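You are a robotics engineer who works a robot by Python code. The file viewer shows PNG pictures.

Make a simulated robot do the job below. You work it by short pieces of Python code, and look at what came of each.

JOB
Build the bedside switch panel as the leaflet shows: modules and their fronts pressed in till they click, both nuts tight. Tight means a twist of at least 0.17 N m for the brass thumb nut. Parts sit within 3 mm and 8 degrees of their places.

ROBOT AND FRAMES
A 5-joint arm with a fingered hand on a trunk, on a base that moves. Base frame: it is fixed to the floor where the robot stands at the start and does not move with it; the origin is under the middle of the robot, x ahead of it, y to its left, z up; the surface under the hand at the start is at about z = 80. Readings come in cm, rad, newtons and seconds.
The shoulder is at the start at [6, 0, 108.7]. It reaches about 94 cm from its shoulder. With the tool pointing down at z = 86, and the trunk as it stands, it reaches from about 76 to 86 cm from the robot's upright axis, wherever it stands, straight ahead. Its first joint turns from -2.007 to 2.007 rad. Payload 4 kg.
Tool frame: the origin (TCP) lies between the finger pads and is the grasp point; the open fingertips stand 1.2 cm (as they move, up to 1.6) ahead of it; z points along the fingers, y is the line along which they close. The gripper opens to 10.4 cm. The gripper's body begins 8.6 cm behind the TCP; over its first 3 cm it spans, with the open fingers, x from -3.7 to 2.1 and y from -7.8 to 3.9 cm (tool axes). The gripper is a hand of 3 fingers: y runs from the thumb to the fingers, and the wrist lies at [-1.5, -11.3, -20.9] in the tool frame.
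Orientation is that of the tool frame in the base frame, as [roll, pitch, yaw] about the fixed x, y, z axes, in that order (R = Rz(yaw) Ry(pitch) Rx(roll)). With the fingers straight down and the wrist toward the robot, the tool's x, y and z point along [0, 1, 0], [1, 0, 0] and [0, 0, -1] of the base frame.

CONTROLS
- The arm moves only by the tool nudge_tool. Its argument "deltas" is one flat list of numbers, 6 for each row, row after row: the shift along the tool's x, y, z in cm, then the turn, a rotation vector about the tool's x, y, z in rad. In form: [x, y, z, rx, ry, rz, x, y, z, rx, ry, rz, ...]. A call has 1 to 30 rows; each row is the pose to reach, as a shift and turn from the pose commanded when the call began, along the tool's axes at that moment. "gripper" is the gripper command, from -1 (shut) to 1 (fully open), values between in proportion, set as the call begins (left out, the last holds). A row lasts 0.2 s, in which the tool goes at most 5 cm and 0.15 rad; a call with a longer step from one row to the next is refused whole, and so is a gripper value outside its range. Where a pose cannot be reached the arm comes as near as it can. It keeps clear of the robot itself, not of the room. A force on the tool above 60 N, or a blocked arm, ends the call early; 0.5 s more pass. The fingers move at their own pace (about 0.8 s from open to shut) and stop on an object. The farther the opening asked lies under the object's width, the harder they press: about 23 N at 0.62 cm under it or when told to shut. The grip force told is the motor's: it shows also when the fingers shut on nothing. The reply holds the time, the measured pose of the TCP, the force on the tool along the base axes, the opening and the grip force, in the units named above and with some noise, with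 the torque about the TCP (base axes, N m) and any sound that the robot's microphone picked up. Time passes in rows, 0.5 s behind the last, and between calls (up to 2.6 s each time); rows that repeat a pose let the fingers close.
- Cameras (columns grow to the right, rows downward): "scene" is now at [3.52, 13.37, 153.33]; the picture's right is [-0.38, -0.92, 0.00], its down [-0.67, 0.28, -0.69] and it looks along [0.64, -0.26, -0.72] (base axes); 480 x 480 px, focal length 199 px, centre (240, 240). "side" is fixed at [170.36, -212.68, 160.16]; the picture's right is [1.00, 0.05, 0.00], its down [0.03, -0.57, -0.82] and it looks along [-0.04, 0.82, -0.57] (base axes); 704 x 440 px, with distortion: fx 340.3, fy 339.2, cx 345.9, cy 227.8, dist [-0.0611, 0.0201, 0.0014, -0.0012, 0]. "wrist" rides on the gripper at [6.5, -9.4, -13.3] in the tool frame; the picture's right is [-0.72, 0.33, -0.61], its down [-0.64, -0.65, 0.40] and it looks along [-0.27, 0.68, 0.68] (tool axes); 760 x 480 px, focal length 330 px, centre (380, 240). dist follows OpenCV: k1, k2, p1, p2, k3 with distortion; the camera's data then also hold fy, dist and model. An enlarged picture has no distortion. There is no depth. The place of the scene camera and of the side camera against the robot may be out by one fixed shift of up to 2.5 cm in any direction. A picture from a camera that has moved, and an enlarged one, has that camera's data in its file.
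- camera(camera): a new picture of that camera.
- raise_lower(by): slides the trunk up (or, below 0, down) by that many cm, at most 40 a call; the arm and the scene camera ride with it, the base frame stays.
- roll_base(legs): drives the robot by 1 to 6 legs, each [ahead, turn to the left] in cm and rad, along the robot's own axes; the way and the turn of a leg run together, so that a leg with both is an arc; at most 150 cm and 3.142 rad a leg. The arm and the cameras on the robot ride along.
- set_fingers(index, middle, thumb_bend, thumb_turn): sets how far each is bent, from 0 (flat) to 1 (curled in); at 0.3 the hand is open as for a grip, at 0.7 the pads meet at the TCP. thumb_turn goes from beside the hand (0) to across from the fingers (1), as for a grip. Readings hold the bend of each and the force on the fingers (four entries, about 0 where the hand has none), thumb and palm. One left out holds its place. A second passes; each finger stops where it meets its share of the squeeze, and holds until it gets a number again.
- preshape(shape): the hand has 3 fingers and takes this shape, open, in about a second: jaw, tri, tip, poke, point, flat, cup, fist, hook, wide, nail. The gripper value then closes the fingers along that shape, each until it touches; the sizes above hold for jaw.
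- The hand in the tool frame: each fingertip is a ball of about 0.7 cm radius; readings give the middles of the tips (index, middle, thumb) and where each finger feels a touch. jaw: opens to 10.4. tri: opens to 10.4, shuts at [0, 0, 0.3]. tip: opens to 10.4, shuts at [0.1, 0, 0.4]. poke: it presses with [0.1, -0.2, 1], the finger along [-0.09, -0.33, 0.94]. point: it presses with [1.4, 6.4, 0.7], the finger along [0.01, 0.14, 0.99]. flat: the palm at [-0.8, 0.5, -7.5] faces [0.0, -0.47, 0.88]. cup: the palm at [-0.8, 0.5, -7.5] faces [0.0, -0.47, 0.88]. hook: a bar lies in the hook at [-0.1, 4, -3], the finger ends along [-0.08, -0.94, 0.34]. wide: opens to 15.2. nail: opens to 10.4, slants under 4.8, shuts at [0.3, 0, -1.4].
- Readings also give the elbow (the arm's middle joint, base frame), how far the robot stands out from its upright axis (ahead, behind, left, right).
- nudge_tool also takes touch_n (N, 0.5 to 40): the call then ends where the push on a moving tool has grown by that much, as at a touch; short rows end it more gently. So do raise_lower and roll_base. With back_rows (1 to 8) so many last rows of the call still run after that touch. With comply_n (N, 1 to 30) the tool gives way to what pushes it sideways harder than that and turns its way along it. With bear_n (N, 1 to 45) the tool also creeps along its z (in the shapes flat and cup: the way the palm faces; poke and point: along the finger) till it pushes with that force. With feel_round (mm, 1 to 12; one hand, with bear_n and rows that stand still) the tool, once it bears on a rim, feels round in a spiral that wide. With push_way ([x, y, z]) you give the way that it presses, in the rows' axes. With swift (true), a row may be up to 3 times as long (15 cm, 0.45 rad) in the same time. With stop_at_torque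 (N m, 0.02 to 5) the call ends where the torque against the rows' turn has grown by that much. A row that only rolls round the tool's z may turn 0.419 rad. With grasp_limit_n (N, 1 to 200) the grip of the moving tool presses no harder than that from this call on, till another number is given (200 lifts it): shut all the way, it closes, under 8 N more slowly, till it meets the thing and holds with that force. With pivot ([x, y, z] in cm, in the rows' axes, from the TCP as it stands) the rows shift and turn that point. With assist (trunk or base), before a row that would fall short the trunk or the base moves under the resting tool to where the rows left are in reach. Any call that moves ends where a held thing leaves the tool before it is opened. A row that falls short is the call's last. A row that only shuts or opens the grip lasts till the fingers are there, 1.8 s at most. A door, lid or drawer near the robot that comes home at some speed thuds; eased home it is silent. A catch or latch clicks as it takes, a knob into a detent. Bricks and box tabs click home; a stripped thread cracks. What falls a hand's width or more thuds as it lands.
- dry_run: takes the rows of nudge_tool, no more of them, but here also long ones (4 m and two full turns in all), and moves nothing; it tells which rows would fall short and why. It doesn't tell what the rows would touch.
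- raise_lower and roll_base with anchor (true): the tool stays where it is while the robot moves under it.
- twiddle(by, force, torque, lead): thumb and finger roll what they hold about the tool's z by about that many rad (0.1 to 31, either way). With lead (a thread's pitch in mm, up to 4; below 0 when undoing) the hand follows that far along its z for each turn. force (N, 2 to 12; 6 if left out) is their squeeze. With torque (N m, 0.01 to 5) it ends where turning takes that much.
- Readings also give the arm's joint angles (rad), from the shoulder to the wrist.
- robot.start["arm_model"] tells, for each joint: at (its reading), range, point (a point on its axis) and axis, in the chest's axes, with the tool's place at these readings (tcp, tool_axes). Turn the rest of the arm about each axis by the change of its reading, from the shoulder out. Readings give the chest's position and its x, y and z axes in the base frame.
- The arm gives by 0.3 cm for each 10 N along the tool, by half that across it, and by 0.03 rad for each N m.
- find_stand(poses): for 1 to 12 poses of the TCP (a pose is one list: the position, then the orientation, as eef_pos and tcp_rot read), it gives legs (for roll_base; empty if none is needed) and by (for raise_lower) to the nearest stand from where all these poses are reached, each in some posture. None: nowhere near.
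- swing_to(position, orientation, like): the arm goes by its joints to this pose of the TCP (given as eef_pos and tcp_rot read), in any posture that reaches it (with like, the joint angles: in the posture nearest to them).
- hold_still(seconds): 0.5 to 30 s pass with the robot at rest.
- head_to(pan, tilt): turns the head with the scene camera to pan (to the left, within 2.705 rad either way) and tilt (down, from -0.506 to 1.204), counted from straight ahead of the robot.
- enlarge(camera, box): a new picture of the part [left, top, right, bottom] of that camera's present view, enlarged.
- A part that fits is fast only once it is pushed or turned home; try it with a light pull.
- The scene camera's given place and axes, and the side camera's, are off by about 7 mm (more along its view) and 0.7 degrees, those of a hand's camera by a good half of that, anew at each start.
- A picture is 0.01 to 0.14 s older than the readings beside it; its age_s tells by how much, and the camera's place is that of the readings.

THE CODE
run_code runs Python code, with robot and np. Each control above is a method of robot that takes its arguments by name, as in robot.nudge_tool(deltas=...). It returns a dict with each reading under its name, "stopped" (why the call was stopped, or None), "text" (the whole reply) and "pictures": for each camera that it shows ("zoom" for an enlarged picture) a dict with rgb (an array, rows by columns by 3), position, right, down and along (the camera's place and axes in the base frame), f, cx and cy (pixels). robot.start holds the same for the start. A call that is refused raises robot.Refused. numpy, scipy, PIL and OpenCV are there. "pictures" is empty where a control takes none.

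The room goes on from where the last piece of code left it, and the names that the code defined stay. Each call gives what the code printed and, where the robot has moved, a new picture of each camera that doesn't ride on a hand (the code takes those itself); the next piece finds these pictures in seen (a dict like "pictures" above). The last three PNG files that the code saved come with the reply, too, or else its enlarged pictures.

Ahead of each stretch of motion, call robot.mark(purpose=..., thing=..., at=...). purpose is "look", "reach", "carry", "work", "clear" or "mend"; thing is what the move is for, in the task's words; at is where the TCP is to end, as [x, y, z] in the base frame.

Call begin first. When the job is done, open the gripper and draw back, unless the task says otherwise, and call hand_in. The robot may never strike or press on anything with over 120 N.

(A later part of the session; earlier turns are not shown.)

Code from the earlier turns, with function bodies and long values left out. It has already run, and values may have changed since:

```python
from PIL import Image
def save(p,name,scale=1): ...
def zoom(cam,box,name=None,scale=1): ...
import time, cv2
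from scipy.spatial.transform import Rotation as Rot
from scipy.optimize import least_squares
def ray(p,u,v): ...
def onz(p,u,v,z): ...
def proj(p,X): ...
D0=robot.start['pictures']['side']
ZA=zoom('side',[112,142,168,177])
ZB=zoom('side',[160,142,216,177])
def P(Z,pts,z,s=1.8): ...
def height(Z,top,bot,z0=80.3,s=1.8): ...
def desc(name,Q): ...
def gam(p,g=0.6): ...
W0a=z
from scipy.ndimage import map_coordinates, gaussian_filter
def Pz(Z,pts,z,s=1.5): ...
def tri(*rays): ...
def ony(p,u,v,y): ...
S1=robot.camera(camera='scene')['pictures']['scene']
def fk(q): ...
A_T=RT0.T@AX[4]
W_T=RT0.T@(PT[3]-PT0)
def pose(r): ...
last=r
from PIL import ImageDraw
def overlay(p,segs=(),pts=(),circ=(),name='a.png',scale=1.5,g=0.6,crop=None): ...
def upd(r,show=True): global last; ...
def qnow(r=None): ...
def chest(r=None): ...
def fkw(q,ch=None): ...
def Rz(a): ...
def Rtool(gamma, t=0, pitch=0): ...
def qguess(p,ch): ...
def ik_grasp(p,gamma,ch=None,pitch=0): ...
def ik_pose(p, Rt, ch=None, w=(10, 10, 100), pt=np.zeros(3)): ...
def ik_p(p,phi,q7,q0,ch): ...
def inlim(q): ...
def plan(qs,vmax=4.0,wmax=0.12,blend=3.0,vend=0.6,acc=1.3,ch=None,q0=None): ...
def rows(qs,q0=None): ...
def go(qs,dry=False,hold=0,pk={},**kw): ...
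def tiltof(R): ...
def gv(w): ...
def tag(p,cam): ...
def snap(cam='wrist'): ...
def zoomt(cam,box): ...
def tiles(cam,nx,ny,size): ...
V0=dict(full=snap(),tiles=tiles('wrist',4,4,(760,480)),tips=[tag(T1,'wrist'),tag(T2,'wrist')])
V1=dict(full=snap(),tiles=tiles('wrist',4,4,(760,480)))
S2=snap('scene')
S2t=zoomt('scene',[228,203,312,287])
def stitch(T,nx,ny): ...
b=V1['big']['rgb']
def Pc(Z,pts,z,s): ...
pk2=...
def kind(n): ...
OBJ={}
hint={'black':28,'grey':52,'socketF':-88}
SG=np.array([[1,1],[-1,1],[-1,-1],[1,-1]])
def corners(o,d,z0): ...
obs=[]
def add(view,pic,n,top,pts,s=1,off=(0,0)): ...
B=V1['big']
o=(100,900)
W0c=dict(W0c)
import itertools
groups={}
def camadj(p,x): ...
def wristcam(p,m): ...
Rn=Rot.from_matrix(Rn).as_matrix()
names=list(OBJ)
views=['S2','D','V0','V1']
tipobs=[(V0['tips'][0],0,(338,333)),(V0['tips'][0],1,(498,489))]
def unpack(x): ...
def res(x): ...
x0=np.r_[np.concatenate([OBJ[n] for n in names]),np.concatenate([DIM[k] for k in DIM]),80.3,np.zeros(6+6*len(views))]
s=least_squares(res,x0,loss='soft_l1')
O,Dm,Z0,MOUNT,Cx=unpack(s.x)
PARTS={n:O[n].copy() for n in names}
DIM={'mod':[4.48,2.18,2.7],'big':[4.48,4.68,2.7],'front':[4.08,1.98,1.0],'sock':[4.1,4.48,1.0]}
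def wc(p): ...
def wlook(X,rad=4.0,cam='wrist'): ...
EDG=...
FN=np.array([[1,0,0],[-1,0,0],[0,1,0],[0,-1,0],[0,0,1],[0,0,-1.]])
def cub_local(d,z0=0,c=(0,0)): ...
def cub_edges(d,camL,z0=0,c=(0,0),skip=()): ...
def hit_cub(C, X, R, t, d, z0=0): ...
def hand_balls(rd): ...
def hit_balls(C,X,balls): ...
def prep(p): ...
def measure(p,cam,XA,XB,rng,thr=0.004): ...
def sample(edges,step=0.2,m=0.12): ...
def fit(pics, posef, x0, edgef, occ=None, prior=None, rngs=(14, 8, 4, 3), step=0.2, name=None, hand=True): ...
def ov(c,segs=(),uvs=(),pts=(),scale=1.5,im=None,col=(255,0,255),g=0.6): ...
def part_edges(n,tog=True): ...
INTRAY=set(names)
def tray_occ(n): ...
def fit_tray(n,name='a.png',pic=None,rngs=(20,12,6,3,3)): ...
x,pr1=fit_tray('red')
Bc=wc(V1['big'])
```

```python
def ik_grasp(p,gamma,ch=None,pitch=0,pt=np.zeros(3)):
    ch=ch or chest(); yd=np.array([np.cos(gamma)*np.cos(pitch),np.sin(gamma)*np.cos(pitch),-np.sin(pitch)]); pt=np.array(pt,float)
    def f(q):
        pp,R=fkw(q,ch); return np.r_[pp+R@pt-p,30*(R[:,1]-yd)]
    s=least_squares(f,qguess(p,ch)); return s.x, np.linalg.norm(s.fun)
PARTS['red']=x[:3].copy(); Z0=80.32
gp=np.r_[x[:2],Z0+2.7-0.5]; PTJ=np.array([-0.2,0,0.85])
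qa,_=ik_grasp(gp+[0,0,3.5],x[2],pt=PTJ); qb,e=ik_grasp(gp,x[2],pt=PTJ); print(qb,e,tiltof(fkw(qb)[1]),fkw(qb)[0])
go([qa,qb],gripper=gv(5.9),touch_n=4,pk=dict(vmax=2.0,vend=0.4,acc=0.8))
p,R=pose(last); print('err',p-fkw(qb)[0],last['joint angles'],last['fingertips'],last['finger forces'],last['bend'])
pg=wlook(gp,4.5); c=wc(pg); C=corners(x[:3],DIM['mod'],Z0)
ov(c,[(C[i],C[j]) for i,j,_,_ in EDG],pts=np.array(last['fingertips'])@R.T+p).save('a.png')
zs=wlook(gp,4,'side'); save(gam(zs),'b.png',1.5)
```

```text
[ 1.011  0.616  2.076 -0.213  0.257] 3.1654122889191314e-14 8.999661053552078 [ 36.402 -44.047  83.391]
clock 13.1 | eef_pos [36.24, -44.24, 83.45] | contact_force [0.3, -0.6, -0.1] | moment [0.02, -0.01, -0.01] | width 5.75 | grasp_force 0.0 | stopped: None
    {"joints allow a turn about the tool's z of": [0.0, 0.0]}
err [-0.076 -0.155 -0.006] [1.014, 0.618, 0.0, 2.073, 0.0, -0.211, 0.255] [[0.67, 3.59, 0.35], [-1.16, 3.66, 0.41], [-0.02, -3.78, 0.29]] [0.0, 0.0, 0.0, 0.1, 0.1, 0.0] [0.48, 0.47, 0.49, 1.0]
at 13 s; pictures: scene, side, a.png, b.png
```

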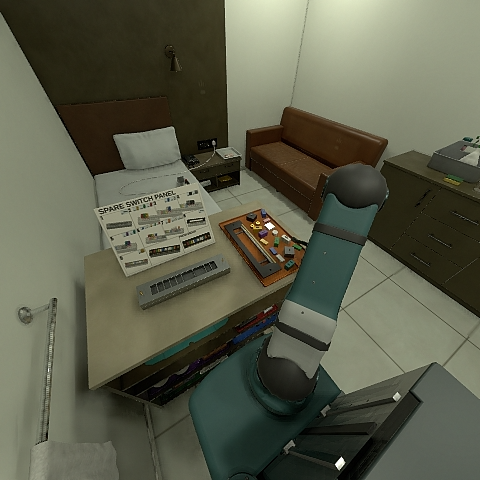

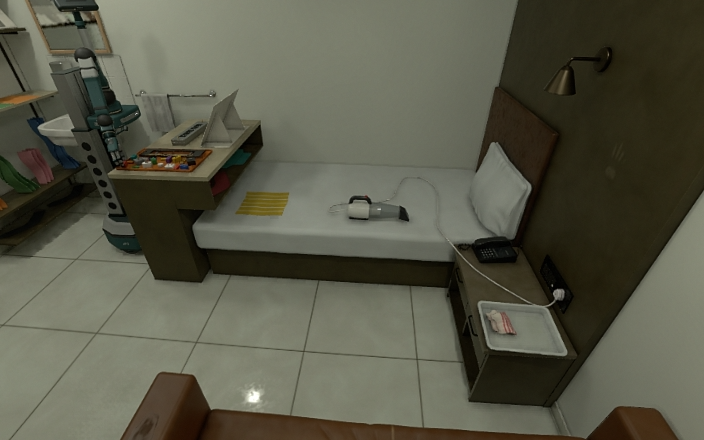

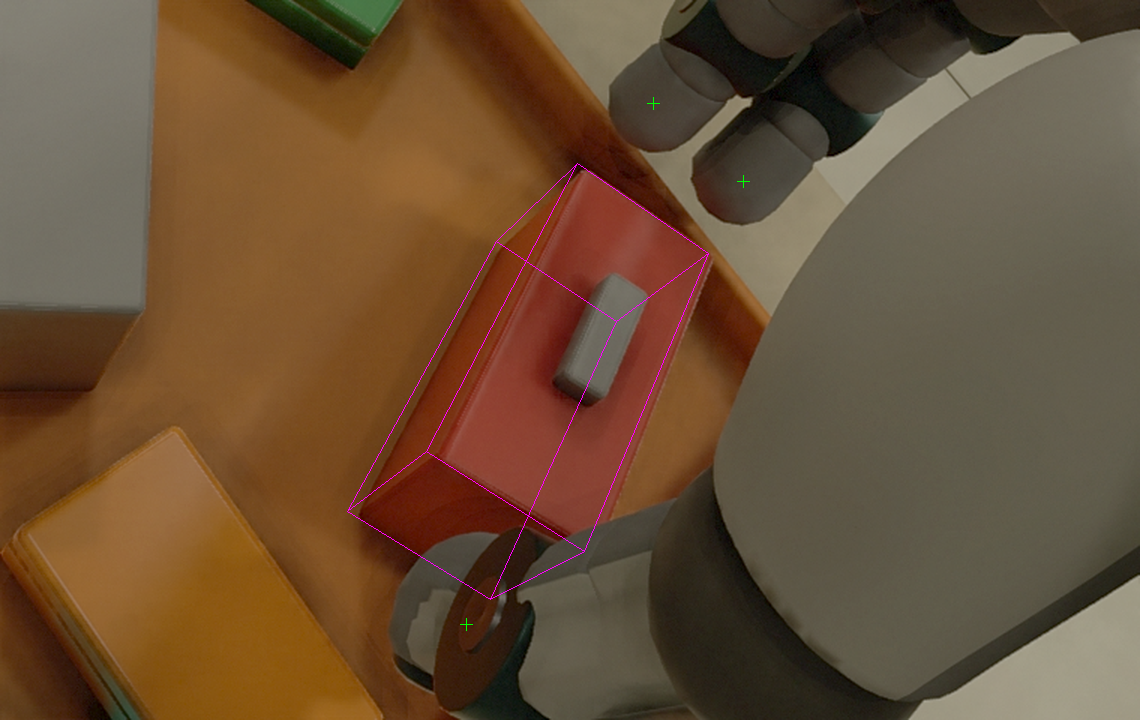

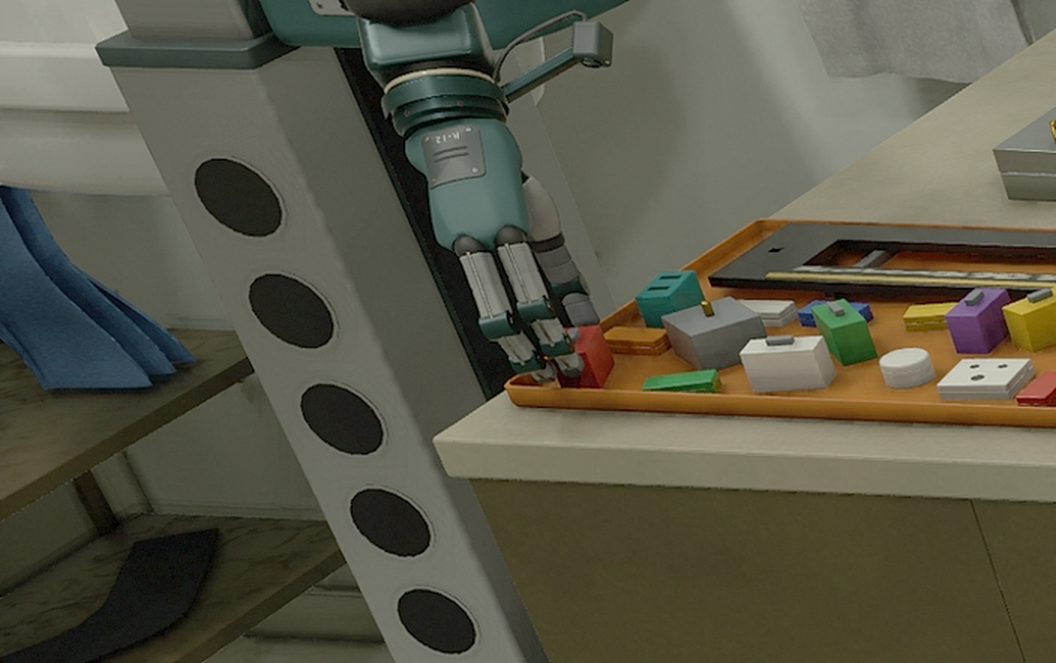

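```python
x2,_=fit_tray('red',name=None,pic=pg)
p,R=pose(last); print('in tool',R.T@(np.r_[x2[:2],x2[3]+2.2]-p))
PTJ=np.array([-0.22,-0.07,0.35])
gp=np.r_[x2[:2],Z0+2.7-0.5]
qb,e=ik_grasp(gp,x2[2],pt=PTJ)
go([qb],pk=dict(vmax=0.5,vend=0.3))
print('err',pose(last)[0]-fkw(qb)[0], last['finger forces'])
def still(n=1,**kw): return upd(robot.nudge_tool(deltas=[0]*6*n,**kw))
still(1,gripper=-1,grasp_limit_n=18); print(last['text'])
p,R=pose(last)
pg2=wlook(gp,4.5); x3,_=fit_tray('red',name='a.png',pic=pg2); print('in tool',R.T@(np.r_[x3[:2],x3[3]+2.2]-p))
```

```text
red xy [ 36.249 -44.134] yaw -69.6 z0 80.32 was [ 36.341 -44.069] -69.7 110 0.91
in tool [-0.101 -0.096  0.927]
clock 13.7 | eef_pos [36.42, -44.14, 82.95] | contact_force [-0.3, -0.6, 3.9] | moment [-0.13, 0.0, -0.02] | width 5.75 | grasp_force 0.1 | stopped: None
    {'touch': [None, [-1.51, 3.54, 1.25], None], "joints allow a turn about the tool's z of": [0.0, 0.0]}
err [-0.064  0.011  0.076] [0.1, 2.5, 0.0, 0.0, 0.0, 0.0]
clock 15.1 | eef_pos [36.43, -44.02, 82.75] | contact_force [0.6, 0.7, -0.8] | moment [0.0, -0.01, 0.01] | width 3.9 | grasp_force 18.5 | stopped: None
    {'mean force': [-0.3, -0.06, 0.69], 'touch': [[0.61, 2.18, 0.4], [-1.1, 2.17, 0.4], [0.03, -2.29, 0.29]], "joints allow a turn about the tool's z of": [0.0, 0.0]}
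clock: 15.1
eef_pos: [36.43, -44.02, 82.75]
tcp_rot: [-3.141, -0.158, 0.356]
contact_force: [0.6, 0.7, -0.8]
mean force: [-0.3, -0.06, 0.69]
moment: [0.0, -0.01, 0.01]
width: 3.9
grasp_force: 18.5
shape: jaw
bend: [0.55, 0.55, 0.55, 1.0]
finger forces: [10.8, 5.3, 0.1, 0.0, 16.0, 0.0]
fingertips: [[0.58, 2.57, 0.38], [-1.04, 2.72, 0.44], [0.03, -2.83, 0.38]]
touch: [[0.61, 2.18, 0.4], [-1.1, 2.17, 0.4], [0.03, -2.29, 0.29]]
joint angles: [1.011, 0.632, 0.0, 2.073, 0.0, -0.225, 0.257]
elbow: [18.28, -19.68, 133.83]
joints allow a turn about the tool's z of: [0.0, 0.0]
trunk travel left (down, up): [-60.0, 39.0]
robot x, y, heading: [0.26, -0.08, 0.005]
stands out: [39.4, 28.6, 32.6, 50.8]
chest position: [0.18, -0.04, 108.76]
chest axes: [[1.0, 0.0, 0.0], [0.0, 1.0, 0.0001], [0.0, -0.0001, 1.0]]
head pan, tilt: [-0.55, 0.799]
red xy [ 36.351 -44.244] yaw -70.0 z0 80.10 was [ 36.341 -44.069] -69.7 92 0.96
in tool [-0.221  0.183  0.419]
at 15 s; pictures: scene, side, a.png
```

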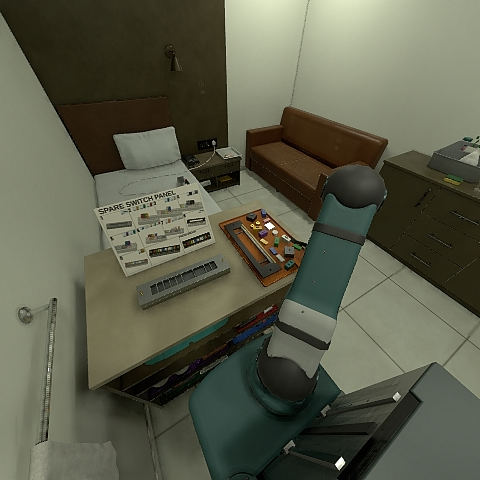

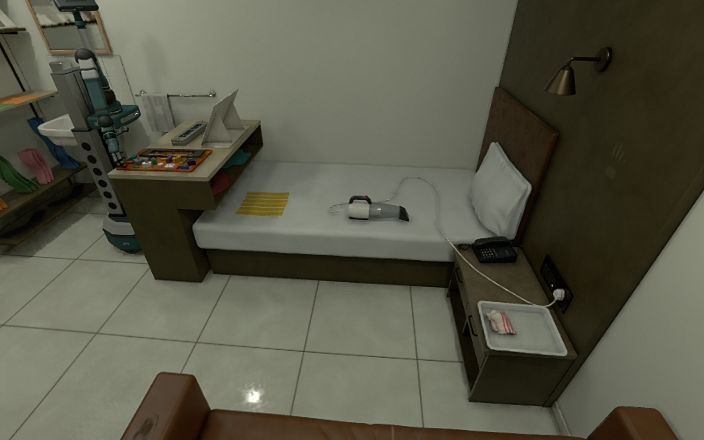

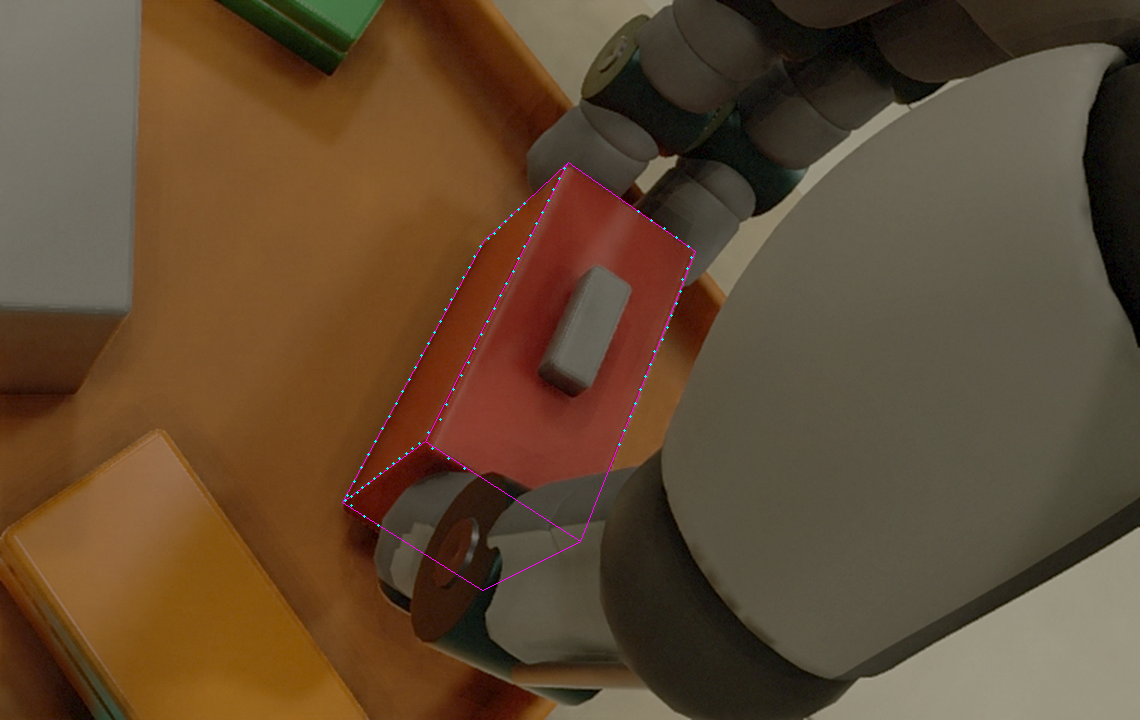

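```python
VG_red=dict(pic=pg2,pre=pg,hover=pr1)
BAYC=np.array([12.5,10,7.5,5,2.5,-1.25,-6.25,-10,-12.5]); BAYW=np.array([2.3]*5+[4.8]*2+[2.3]*2); BAYL=4.6
FILLED={}
def box_edges_f(dw=0,bl=None,outer=(9.0,37.0)):
    bl=bl or BAYL
    def e(camL):
        out=[]
        for i,(c,w) in enumerate(zip(BAYC,BAYW)):
            if i in FILLED: continue
            C=np.c_[SG*np.array([bl,w+dw])/2+[0,c],np.zeros(4)]
            out+=[(C[k],C[(k+1)%4]) for k in range(4)]
        if outer:
            C=np.c_[SG*np.array(outer)/2,np.zeros(4)]; out+=[(C[k],C[(k+1)%4]) for k in range(4)]
        return out
    return e
B0=wc(V0['big'])
Q=np.array([onz(wc(dict(W0a,read=V0['full']['read'])),(u+.5)/1.5,(v+.5)/1.5,84) for u,v in [(72,54),(603,437),(950,689),(420,622)]]); print(Q)
yaw=np.arctan2(*(Q[0]-Q[2])[[0,1]])*-1; sc=np.linalg.norm(Q[0]-Q[2])/22.5; print(np.degrees(yaw),sc)
c0=Q[0]-Rz(yaw)@np.array([2.3,13.65,0]); 
x,info=fit([(V0['big'],B0)],lambda x:(Rz(x[2]),np.array([x[0],x[1],x[3]])),[c0[0],c0[1],yaw,84],box_edges_f(outer=None),rngs=(5,4,3,2,2))
print(x,np.degrees(x[2]),info['n'],info['inl'],info['sd']); BOX=x.copy()
R,t=Rz(x[2]),np.array([x[0],x[1],x[3]]); c=dict(B0); im=ov(c,[(R@a+t,R@b+t) for a,b in box_edges_f()(None)],uvs=info['M'][0][2],scale=1); im.crop((0,620,1500,1920)).save('a.png')
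```

```text
[[56.279 21.236 84.   ]
 [55.673  8.75  84.   ]
 [55.156 -1.266 84.   ]
 [51.091  8.893 84.   ]]
-2.8557340908372097 1.0013562263181452
[53.319  7.69  -0.047 83.993] -2.6938055569108728 578 0.89 [0.002 0.001 0.    0.005]
at 15 s; pictures: a.png
```

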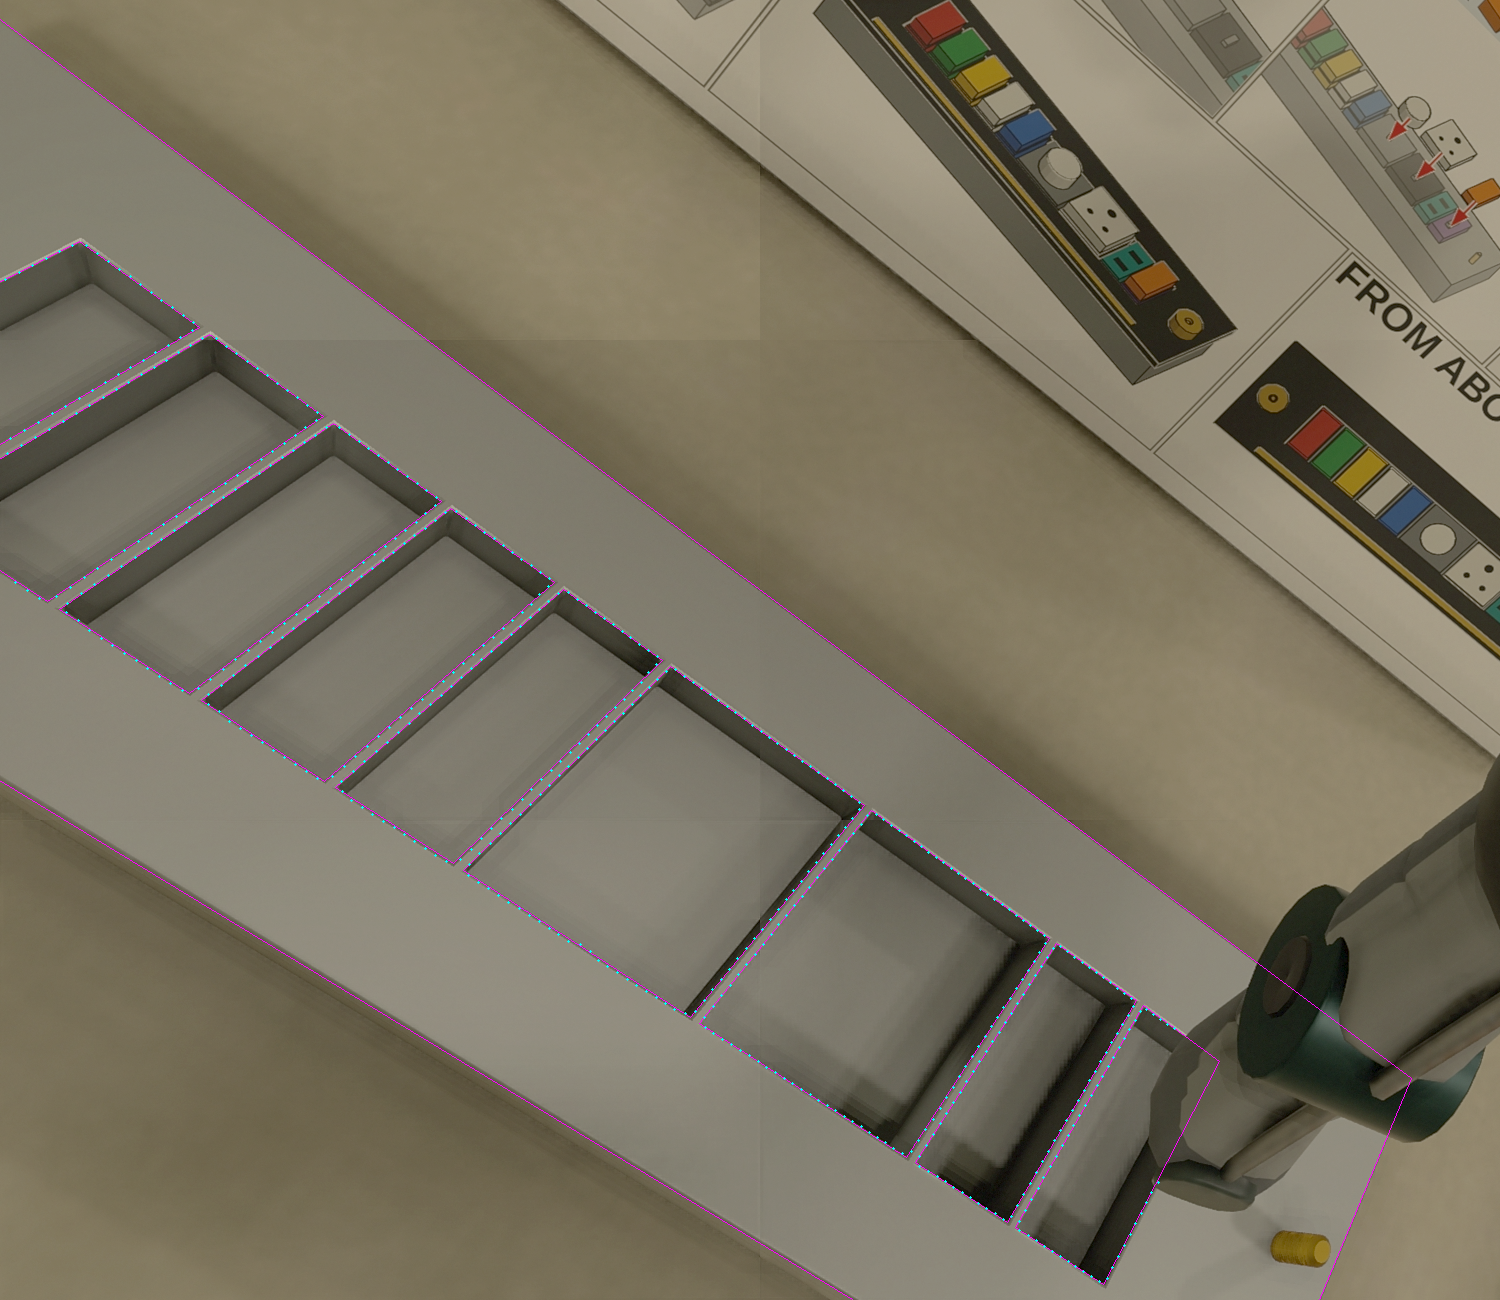

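```python
Dc=camadj(D0,Cx['D']); S2c=camadj(S2,Cx['S2'])
zd=zoomt('side',[90,110,290,235]); zdc=camadj(zd,Cx['D']); save(gam(zd),'a.png',1.6)
print('scene desk',[onz(S2c,u,v,80).round(1) for u,v in [(89,389),(84,257),(285,289)]])
print('side desk',[onz(Dc,u,v,80).round(1) for u,v in [(108,174),(209,179),(260,121)]], [onz(Dc,u,v,0).round(1) for u,v in [(155.5,279.5),(200.5,281.5)]])
print('wrist desk edge',[onz(Bc,u,v,80).round(1) for u,v in [(590,10),(1170,810),(1230,900),(1490,1260),(985,1910)]])
print('wall',[onz(S2c,u,v,0).round(1) for u,v in [(146,405),(160,475)]],'desk foot',onz(S2c,165,408,0))
```

```text
scene desk [array([33.4, 45.8, 80. ]), array([91.7, 44.6, 80. ]), array([ 29.3, -26.2,  80. ])]
side desk [array([ 31.5, -52.9,  80. ]), array([ 90.8, -56.4,  80. ]), array([92.5, 41.1, 80. ])] [array([ 32.9, -52.9,   0. ]), array([ 64.9, -52.7,   0. ])]
wrist desk edge [array([ 74.6, -53.1,  80. ]), array([ 47.2, -52.6,  80. ]), array([ 44.4, -52.4,  80. ]), array([ 33.6, -52.2,  80. ]), array([ 31.3, -37.1,  80. ])]
wall [array([41.1, 53.7,  0. ]), array([ 9.7, 54. ,  0. ])] desk foot [33.937 44.409  0.   ]
at 15 s; pictures: a.png
```

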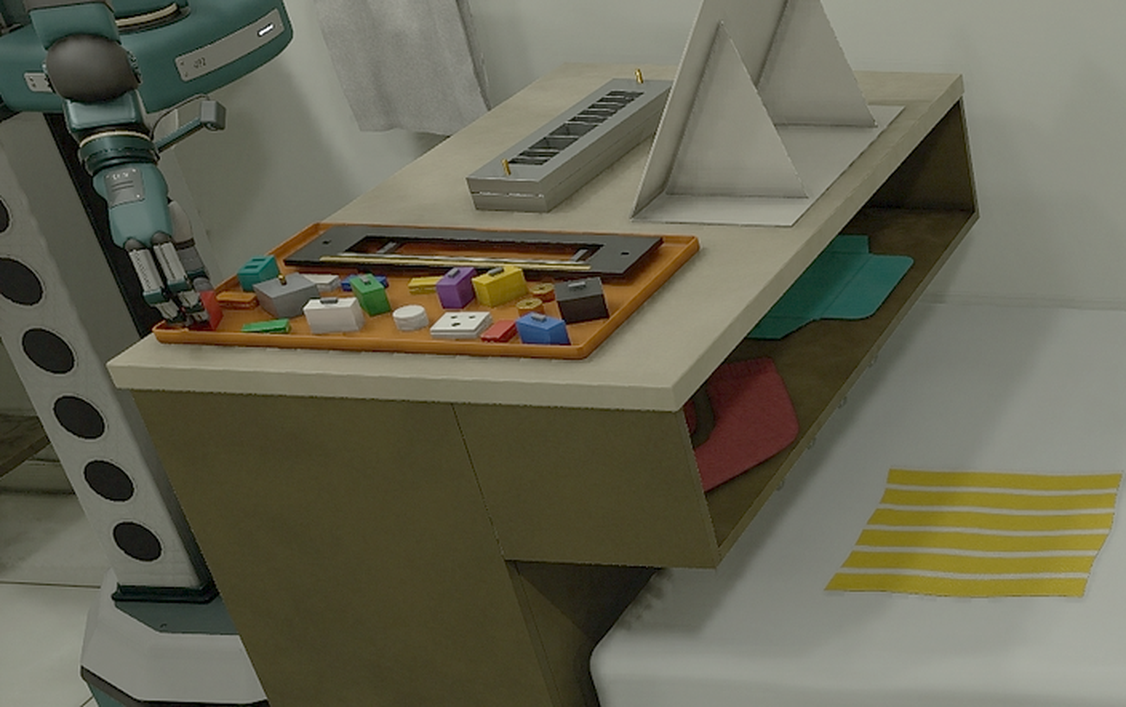

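```python
from scipy.optimize import minimize
def sdpoly(P_,poly):
    poly=np.array(poly,float); A=poly; E=np.roll(poly,-1,0)-A; D=P_[:,None,:]-A[None]
    t=np.clip((D*E).sum(2)/(E*E).sum(1),0,1); d=np.linalg.norm(D-t[...,None]*E,axis=2).min(1)
    inside=((E[:,0]*D[...,1]-E[:,1]*D[...,0])>0).all(1); return np.where(inside,-d,d)
DESK=[(32.2,-52),(92,-54),(94,46),(34,46)]
SINK=[(-70,8),(-30,7),(-24,8.5),(-19,12),(-16.5,17),(-15,22),(-15,55),(-70,55)]
LEAF=[(71,-14),(90,-14),(90,31),(73,31)]
COL=np.array([(-17,13),(-17,6),(-17,0),(-17,-6),(-17,-13),(-9,13),(-9,-13),(-2,13),(-2,-13)],float)
PLAT=np.array([(16,19),(0,20),(-12,18),(16,-12)],float); WHL=np.array([(0,31),(0,-31)],float)
def bpose(r=None):
    r=r or last; pc,Rc=chest(r); return np.array([pc[0],pc[1],np.arctan2(Rc[1,0],Rc[0,0])])
def drive(s,legs,n=10):
    out=[np.array(s,float)[None]]; u=np.linspace(0,1,n+1)[1:]
    for a,t in legs:
        x,y,h=out[-1][-1]; ch_=a*u*np.sinc(t*u/2/np.pi)
        out.append(np.c_[x+ch_*np.cos(h+t*u/2),y+ch_*np.sin(h+t*u/2),h+t*u])
    return np.vstack(out)
def xf(S,pts):
    c,s=np.cos(S[:,2])[:,None],np.sin(S[:,2])[:,None]
    return np.stack([S[:,0:1]+c*pts[:,0]-s*pts[:,1],S[:,1:2]+s*pts[:,0]+c*pts[:,1]],-1).reshape(-1,2)
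def clear(S,tool=None):
    o=[sdpoly(S[:,:2],DESK)-28.6-2.5, sdpoly(xf(S,WHL),DESK)-1.5, 49-S[:,1]-28.6-2.5, S[:,1]+130, S[:,0]+45,
       sdpoly(xf(S,COL),SINK).reshape(len(S),-1).min(1)-2.0, (43-xf(S,PLAT)[:,1]).reshape(len(S),-1).min(1)-3]
    if tool is not None:
        T=xf(S,np.atleast_2d(tool)); o+=[sdpoly(T,LEAF)-9, 31-T[:,1]]
    return np.concatenate(o)
def shoulder(s): return s[:2]+6*np.array([np.cos(s[2]),np.sin(s[2])])
def wrap(a): return (a+np.pi)%(2*np.pi)-np.pi
def line_err(s,p,R):
    W=p+R@W_T; a=R@A_T; v=W[:2]-shoulder(s); az=np.arctan2(v[1],v[0])
    return wrap(az-np.arctan2(a[1],a[0])), np.linalg.norm(v), wrap(s[2]-az)
def tilt_for(psi): return np.arcsin(np.tan(psi)*A_T[1]/A_T[2])
def pickpose(n,psi,gam_=None,z=83):
    g=PARTS[n][2] if gam_ is None else gam_; return np.r_[PARTS[n][:2],z],Rtool(g,-tilt_for(psi))
def plan_base(goals,s0=None,tool=None,nlegs=(1,2,3),tries=12,extra=None,seed=0,dmax=65,dmin=30,verbose=True,j1=1.85):
    # goals: (p,R,tolerance in rad)
    s0=bpose() if s0 is None else np.array(s0,float); rng=np.random.default_rng(seed); best=None
    def L(x): return x.reshape(-1,2)*[30,1]
    def cons(x):
        S=drive(s0,L(x)); o=[clear(S[1:],tool)/10]
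        for p,R,tol in goals:
            e,d,q1=line_err(S[-1],p,R); o.append([(tol+1e-4-e)*10,(tol+1e-4+e)*10,(dmax-d)/10,(d-dmin)/10,j1-q1,j1+q1])
        return np.concatenate(o)
    def cost(x):
        l=L(x); c=np.sqrt(l[:,0]**2+(28*l[:,1])**2+0.25).sum()
        if extra: c+=extra(drive(s0,l,1)[-1])
        return c/30
    for n in nlegs:
        for k in range(tries):
            x0=rng.normal(size=2*n)*np.tile([rng.choice([0.3,1.5]),0.7],n)
            s=minimize(cost,x0,constraints=dict(type='ineq',fun=cons),method='SLSQP',bounds=[(-4.9,4.9),(-3,3)]*n,options=dict(maxiter=80))
            if cons(s.x).min()>-2e-3:
                c=cost(s.x)*30+10*n
                if best is None or c<best[0]: best=(c,L(s.x))
    if best is None: print('no plan'); return None
    legs=[[round(float(a),2),round(float(t),4)] for a,t in best[1] if abs(a)>0.15 or abs(t)>0.003]; e=drive(s0,legs)[-1]
    if verbose: print('legs',legs,'cost %.0f'%best[0],'end',e[:2].round(1),'%.0f'%np.degrees(e[2]),[ (round(np.degrees(a),1),round(d,1),round(np.degrees(b))) for a,d,b in [line_err(e,p,R) for p,R,_ in goals]])
    return legs
def tool_in_base(p=None):
    s=bpose(); p=pose(last)[0] if p is None else p; return (Rz(-s[2])@np.r_[p[:2]-s[:2],0])[:2]
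def bay(i,z=0): return np.r_[BOX[:2],BOX[3]]+Rz(BOX[2])@np.array([0,BAYC[i],z])
p,R=pose(last)
HELD=dict(n='red',R=R.T@Rz(x3[2]),t=R.T@(np.r_[x3[:2],x3[3]]-p))   # part frame (origin: bottom centre) in the tool
def place_pose(X,yaw):
    R=Rz(yaw)@HELD['R'].T; return X-R@HELD['t'],R
gpl=place_pose(bay(0,1),BOX[2]); print(gpl, line_err(bpose(),*pickpose('red',np.radians(11.8))))
t0=time.time()
legs=plan_base([(*gpl,0),(*pickpose('green',0),np.radians(10))],tool=tool_in_base()); print(time.time()-t0)
```

```text
(array([53.73 , 20.336, 87.642]), array([[ 0.04 ,  0.999,  0.006],
       [ 0.987, -0.04 ,  0.157],
       [ 0.157, -0.001, -0.988]])) (np.float64(0.5578996352124164), np.float64(43.24062594438367), np.float64(0.8640427202765117))
legs [[2.34, -0.9305], [-3.61, 2.1585], [6.87, -0.2257]] cost 126 end [2.1 4.8] 57 [(np.float64(0.0), np.float64(37.4), 48), (np.float64(-3.2), np.float64(55.5), 106)]
6.893482208251953
at 15 s; pictures: none, as the robot has not moved
```

```python
def pickpose(n,psi,gam_=None,z=83):
    g=PARTS[n][2] if gam_ is None else gam_; return np.r_[PARTS[n][:2],z],Rtool(g,tilt_for(psi))
print(line_err(bpose(),*pickpose('red',np.radians(11.8))))
zz=zoomt('side',[20,60,120,160]); zzc=camadj(zz,Cx['D'])
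print('S2 col top',[[onz(S2c,u,v,h).round(1).tolist() for u,v in [(433,363),(412,393),(479,400)]] for h in (124,126)])
for yy in (-10,-12,-14): print(yy,[ony(zzc,u/1.5,v/1.5,yy).round(1).tolist() for u,v in [(392,92),(510,92),(538,462),(660,465)]])
def box3(x0,x1,y0,y1,z0,z1):
    C=np.array([[x,y,z] for z in(z0,z1) for x,y in((x0,y0),(x1,y0),(x1,y1),(x0,y1))]); return [(C[i],C[j]) for i,j,_,_ in EDG]
sk=[(np.r_[SINK[i],85],np.r_[SINK[(i+1)%8],85]) for i in range(6)]
ov(S1,box3(-15,-3,-12,12,30,125)+sk+box3(-15,-3,-12,12,84,85),scale=2).save('a.png')
ov(zzc,box3(-15,-3,-12,12,30,125)+sk).save('b.png')
```

```text
(np.float64(-0.0037860986887885417), np.float64(41.43324281048192), np.float64(1.013830754450539))
S2 col top [[[-5.2, -12.6, 124.0], [-5.5, -7.1, 124.0], [-9.9, -13.1, 124.0]], [[-4.7, -10.9, 126.0], [-5.0, -5.7, 126.0], [-9.1, -11.4, 126.0]]]
-10 [[-15.5, -10.0, 124.4], [-4.2, -10.0, 124.6], [-18.6, -10.0, 89.9], [-5.8, -10.0, 89.9]]
-12 [[-13.7, -12.0, 124.8], [-2.5, -12.0, 124.9], [-16.7, -12.0, 90.6], [-4.1, -12.0, 90.6]]
-14 [[-11.8, -14.0, 125.1], [-0.7, -14.0, 125.3], [-14.8, -14.0, 91.3], [-2.3, -14.0, 91.3]]
at 15 s; pictures: a.png, b.png
```

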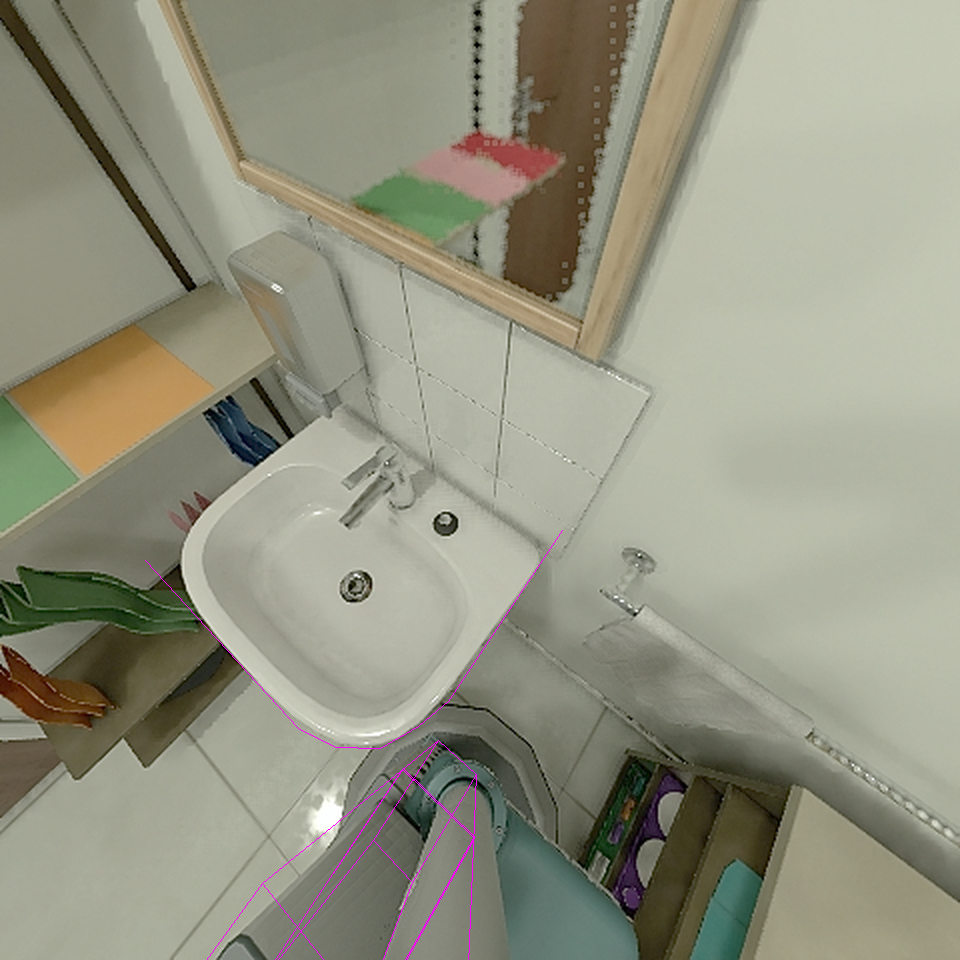

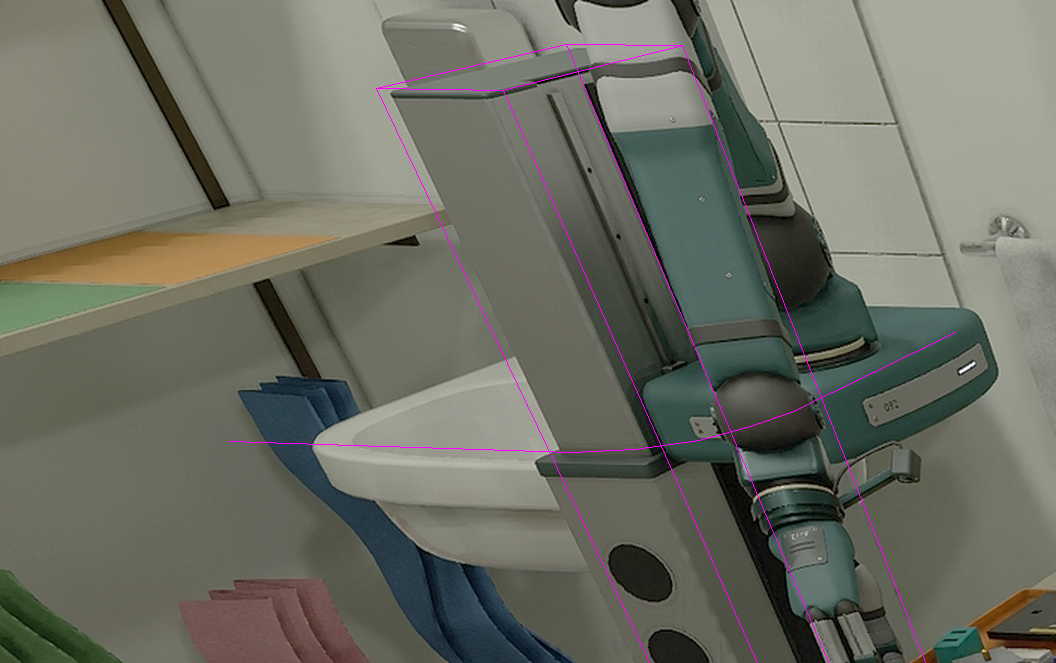

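```python
COL=np.array([(-16,12.5),(-16,6),(-16,0),(-16,-6),(-16,-12.5),(-9,12.5),(-9,-12.5),(-3,12.5),(-3,-12.5)],float)
def clear(S,tool=None):
    o=[sdpoly(S[:,:2],DESK)-28.6-2.5, sdpoly(xf(S,WHL),DESK)-1.5, 49-S[:,1]-28.6-2.5, S[:,1]+130, S[:,0]+45,
       sdpoly(xf(S,COL),SINK).reshape(len(S),-1).min(1)-1.8, (43-xf(S,PLAT)[:,1]).reshape(len(S),-1).min(1)-3]
    if tool is not None:
        T=xf(S,np.atleast_2d(tool)); o+=[sdpoly(T,LEAF)-9, 31-T[:,1]]
    return np.concatenate(o)
print(clear(bpose()[None]))
legs=plan_base([(*gpl,0),(*pickpose('green',0),np.radians(10))],tool=tool_in_base(),tries=20)
legs2=plan_base([(*gpl,0)],tool=tool_in_base(),tries=20)
```

```text
[  2.037  32.206  31.067  17.825 130.075  45.014   0.639  19.925]
legs [[-4.1, 0.6692], [8.64, 0.2836]] cost 51 end [2.1 5. ] 55 [(np.float64(0.0), np.float64(37.1), 45), (np.float64(-3.4), np.float64(55.3), 103)]
legs [[-4.1, 0.6692], [8.64, 0.2835]] cost 51 end [2.1 5. ] 55 [(np.float64(0.0), np.float64(37.1), 45)]
at 15 s; pictures: none, as the robot has not moved
```

```python
legs=plan_base([(*gpl,0),(*pickpose('green',0),np.radians(10))],tool=tool_in_base(),tries=12,nlegs=(2,),extra=lambda e:2*abs(e[0]+1.5))
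def q_shift(dp,q=None):
    q=qnow() if q is None else q; ch=chest(); return ik_p(fkw(q,ch)[0]+np.array(dp,float),q[1]+q[2]+q[3],q[4],q,ch)[0]
def mark(purpose,thing,at): robot.mark(purpose=purpose,thing=thing,at=[round(float(v),1) for v in at])
mark('carry','red module',bay(0,1.2))
go([q_shift([0,0,8.5])])
INTRAY.discard('red')
print(last['finger forces'],last['touch'])
def roll(legs,**kw):
    s0=bpose(); e=drive(s0,legs)[-1]; r=upd(robot.roll_base(legs=legs,**kw)); s=bpose()
    print('base',s[:2].round(2),'%.1f'%np.degrees(s[2]),'planned',e[:2].round(2),'%.1f'%np.degrees(e[2]),'read',r['robot x, y, heading']); return r
roll(legs); print(np.degrees(line_err(bpose(),*gpl)[0]), last['chest position'],last['chest axes'],last['joint angles'])
```

```text
legs [[-4.63, 0.6998], [7.9, 0.3235]] cost 57 end [0.9 4.5] 59 [(np.float64(0.0), np.float64(38.8), 49), (np.float64(-2.0), np.float64(56.2), 106)]
clock 16.6 | eef_pos [36.39, -44.0, 91.35] | contact_force [-0.1, 0.2, -0.5] | moment [0.04, 0.02, -0.02] | width 3.81 | grasp_force 17.9 | stopped: None
    {'touch': [[0.6, 2.17, 0.4], [-1.03, 2.21, 0.41], [-0.05, -2.31, 0.26]], "joints allow a turn about the tool's z of": [0.0, 0.0]}
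[11.4, 6.0, 0.0, 0.0, 17.4, 0.0] [[0.6, 2.17, 0.4], [-1.03, 2.21, 0.41], [-0.05, -2.31, 0.26]]
clock 20.1 | eef_pos [57.38, 12.48, 91.33] | contact_force [-0.4, 0.0, 0.1] | moment [-0.01, 0.01, 0.01] | width 3.78 | grasp_force 18.4 | stopped: None
    {'touch': [[0.62, 2.26, 0.44], [-1.03, 2.19, 0.38], [-0.07, -2.25, 0.31]]}
base [0.76 4.45] 58.5 planned [0.85 4.49] 58.6 read [0.61, 4.45, 1.023]
0.04135926944089562 [0.94, 4.42, 108.83] [[0.5221, 0.8529, -0.0005], [-0.8529, 0.5221, 0.0], [0.0002, 0.0004, 1.0]] [1.011, 0.426, 0.0, 2.08, 0.0, -0.024, 0.257]
at 20 s; pictures: scene, side
```

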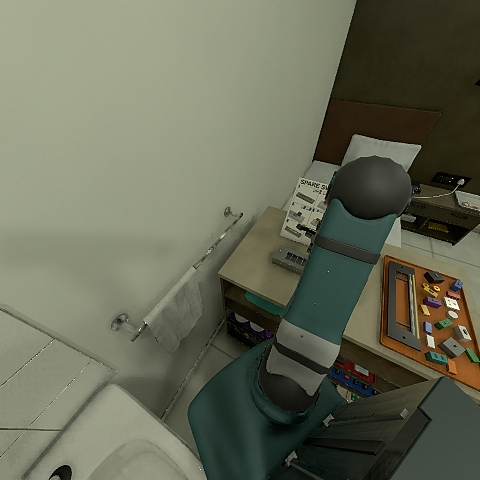

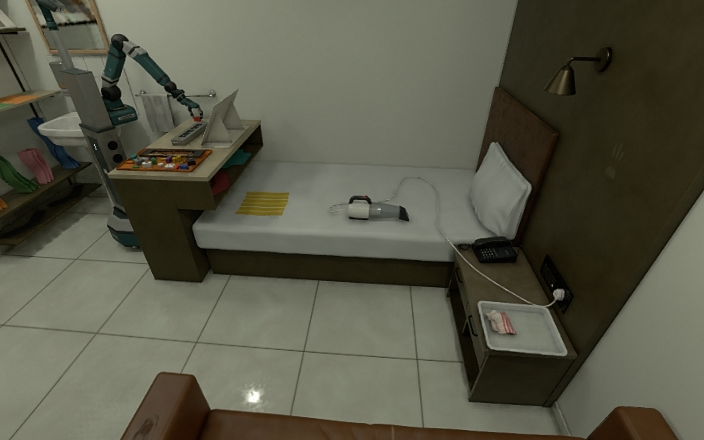

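```python
def held_world(h=None,r=None):
    h=h or HELD; p,R=pose(r or last); return R@h['R'],p+R@h['t']
def touch_y(r=None):
    T=(r or last)['touch']; f=np.mean([t[1] for t in T[:2] if t is not None]); return (f+T[2][1])/2,f-T[2][1]
def fit_held(pic=None,name='a.png',rngs=(14,8,4,3,3),sig_r=0.03,sig_t=0.5,d=None,edges=None,ysig=None,store=True):
    Rw,tw=held_world(); d=d or DIM[kind(HELD['n'])]
    pic=pic or wlook(tw+Rw[:,2]*d[2]/2,3.2); p,R=pose(pic['read']); H=dict(HELD); cen=np.array([0,0,d[2]-0.5])
    def hp(x):
        Rh=Rot.from_rotvec(x[3:6]).as_matrix()@H['R']; return Rh,H['t']+H['R']@cen+x[:3]-Rh@cen
    def posef(x): Rh,th=hp(x); return R@Rh,p+R@th
    def prior(x):
        o=list(x[:3]/sig_t)+list(x[3:6]/sig_r)
        if ysig: Rh,th=hp(x); o+=[((th+Rh@cen)[1]-ysig[0])/ysig[1]]*20
        return np.array(o)
    x,info=fit([(pic,wc(pic))],posef,np.zeros(6),edges or (lambda c:cub_edges(d,c)),prior=prior,rngs=rngs,name=name,step=0.12)
    Rh,th=hp(x); print('held: grip pt',th+Rh@cen,'change',x[:3],np.degrees(x[3:]),info['n'],info['inl'])
    if store: HELD['R'],HELD['t']=Rh,th
    return pic,Rh,th
def box_occ(C,X):
    m=np.zeros(len(X),bool)
    if HELD: Rw,tw=held_world(); m|=hit_cub(C,X,Rw,tw,np.array(DIM[kind(HELD['n'])])+0.25,-0.12)
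    for i,(n,h) in FILLED.items(): m|=hit_cub(C,X,Rz(BOX[2]),bay(i),[4.7,BAYW[i]+0.1,h+0.1])
    return m
def fit_box(i,name='b.png',pic=None,rad=7,rngs=(6,4,3,2,2),init=None,store=True,outer=(9.0,37.0)):
    global BOX
    pic=pic or wlook(bay(i),rad); c=bay(i); x0=np.zeros(6) if init is None else np.r_[init,np.zeros(6-len(init))]
    off=np.array([0,BAYC[i],0]); R0=Rz(BOX[2])
    def posef(x): R=Rot.from_rotvec(x[3:6]).as_matrix()@R0; return R,c+x[:3]-R@off
    x,info=fit([(pic,wc(pic))],posef,x0,box_edges_f(outer=outer),occ=box_occ,prior=lambda x:np.r_[x[3:5]/0.001,x[2]/0.1],rngs=rngs,name=name)
    print('bay',i+1,c+x[:3],'change',x[:3],np.degrees(x[3:]),info['n'],info['inl'])
    if store:
        yaw=BOX[2]+x[5]; t=c+x[:3]-Rz(yaw)@off; BOX=np.array([t[0],t[1],yaw,t[2]])
    return pic,x
ph,_,_=fit_held(); print(touch_y())
pb,_=fit_box(2,rad=10,rngs=(10,6,4,3,2))
```

```text
held: grip pt [-0.177  0.091  0.283] change [ 0.044 -0.092 -0.136] [ 1.582 -0.277  0.387] 163 0.97
(np.float64(-0.012500000000000178), np.float64(4.475))
bay 3 [53.706 15.213 83.87 ] change [ 0.034  0.032 -0.123] [-0.127  0.045 -0.131] 559 1.0
at 20 s; pictures: a.png, b.png
```

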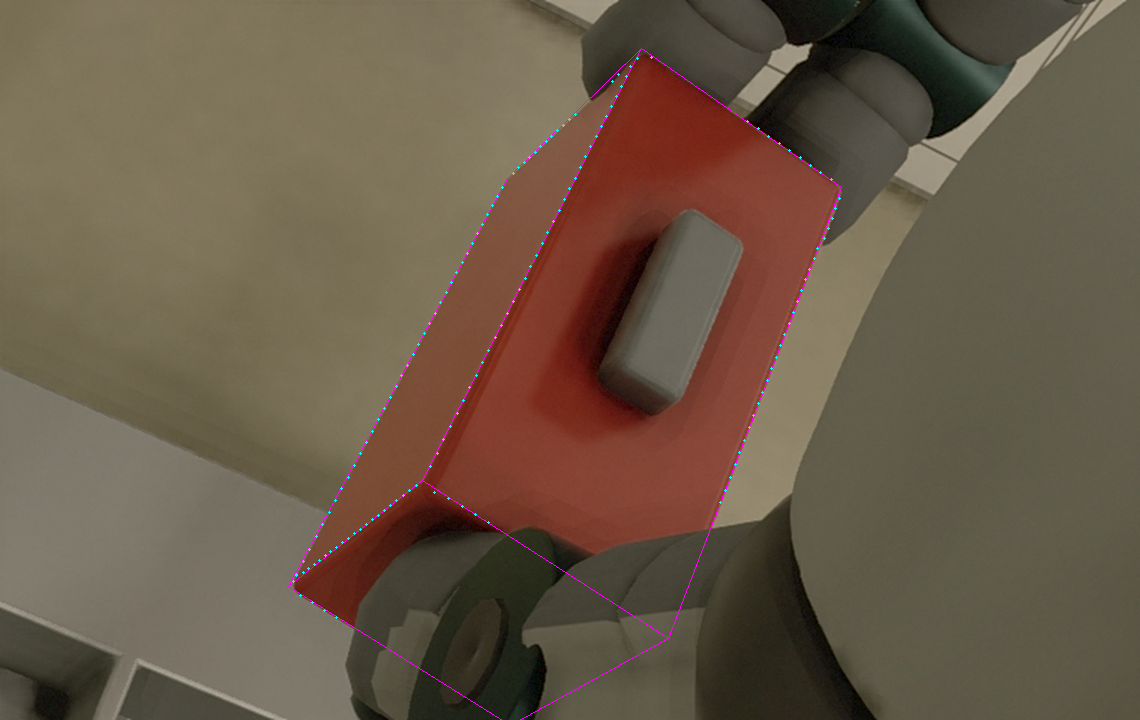

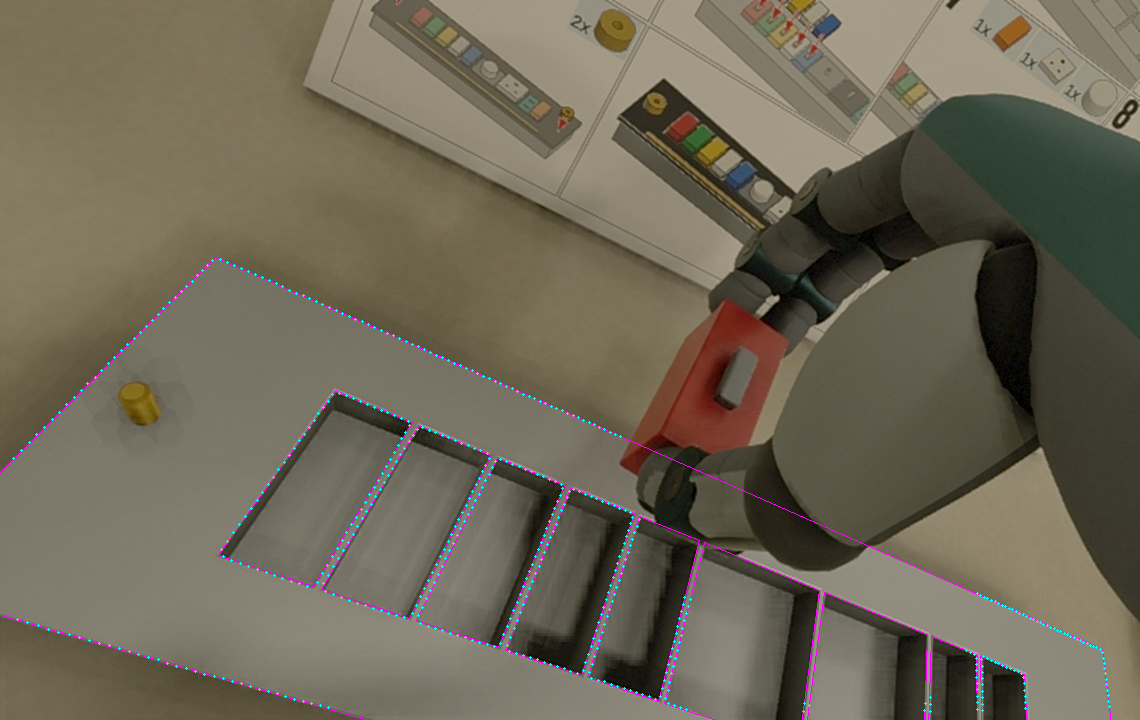

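```python
dM=np.array([0.045,-0.11,-0.11]); MOUNT=MOUNT.copy(); MOUNT[:3]+=dM; HELD['t']=HELD['t']+dM; BOX[:2]+=(pose(last)[1]@dM)[:2]; BOX[3]+=0.11
def q_part(X,yaw,w=(10,10,100)):
    q,er,ep=ik_pose(np.array(X,float),Rz(yaw)@HELD['R'].T,pt=HELD['t'],w=w); assert ep<0.02,ep; return q,np.degrees(er)
def rel(i,z=0):
    Rw,tw=held_world(); Rb=Rz(BOX[2]); return Rb.T@(tw-bay(i,z)),np.degrees(Rot.from_matrix(Rb.T@Rw).as_rotvec())
qa,er=q_part(bay(0,2.5),BOX[2]); qb,er=q_part(bay(0,0.6),BOX[2]); print(er)
go([qa,qb],pk=dict(vmax=3,vend=0.4,acc=1.0,blend=1.5))
print('by readings',rel(0))
ph,_,_=fit_held(); pb,_=fit_box(0,rad=6); print('seen',rel(0),touch_y())
```

```text
[0.071 0.012 0.001]
clock 21.9 | eef_pos [54.08, 20.4, 86.9] | contact_force [-0.1, -1.0, -0.3] | moment [0.01, -0.01, 0.02] | width 3.78 | grasp_force 18.2 | stopped: None
    {'touch': [[0.6, 2.22, 0.32], [-1.17, 2.23, 0.46], [0.0, -2.24, 0.3]], "joints allow a turn about the tool's z of": [0.0, 0.0]}
by readings (array([0.213, 0.057, 0.528]), array([ 0.074, -0.083, -0.076]))
held: grip pt [-0.13  -0.019  0.175] change [ 0.001 -0.     0.002] [0.105 0.143 0.025] 174 0.96
bay 1 [54.049 20.34  83.919] change [ 0.198  0.084 -0.061] [-0.015  0.391 -0.151] 168 0.99
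seen (array([ 0.015, -0.03 ,  0.587]), array([0.216, 0.026, 0.072])) (np.float64(-0.007500000000000062), np.float64(4.465))
at 22 s; pictures: scene, side, a.png, b.png
```

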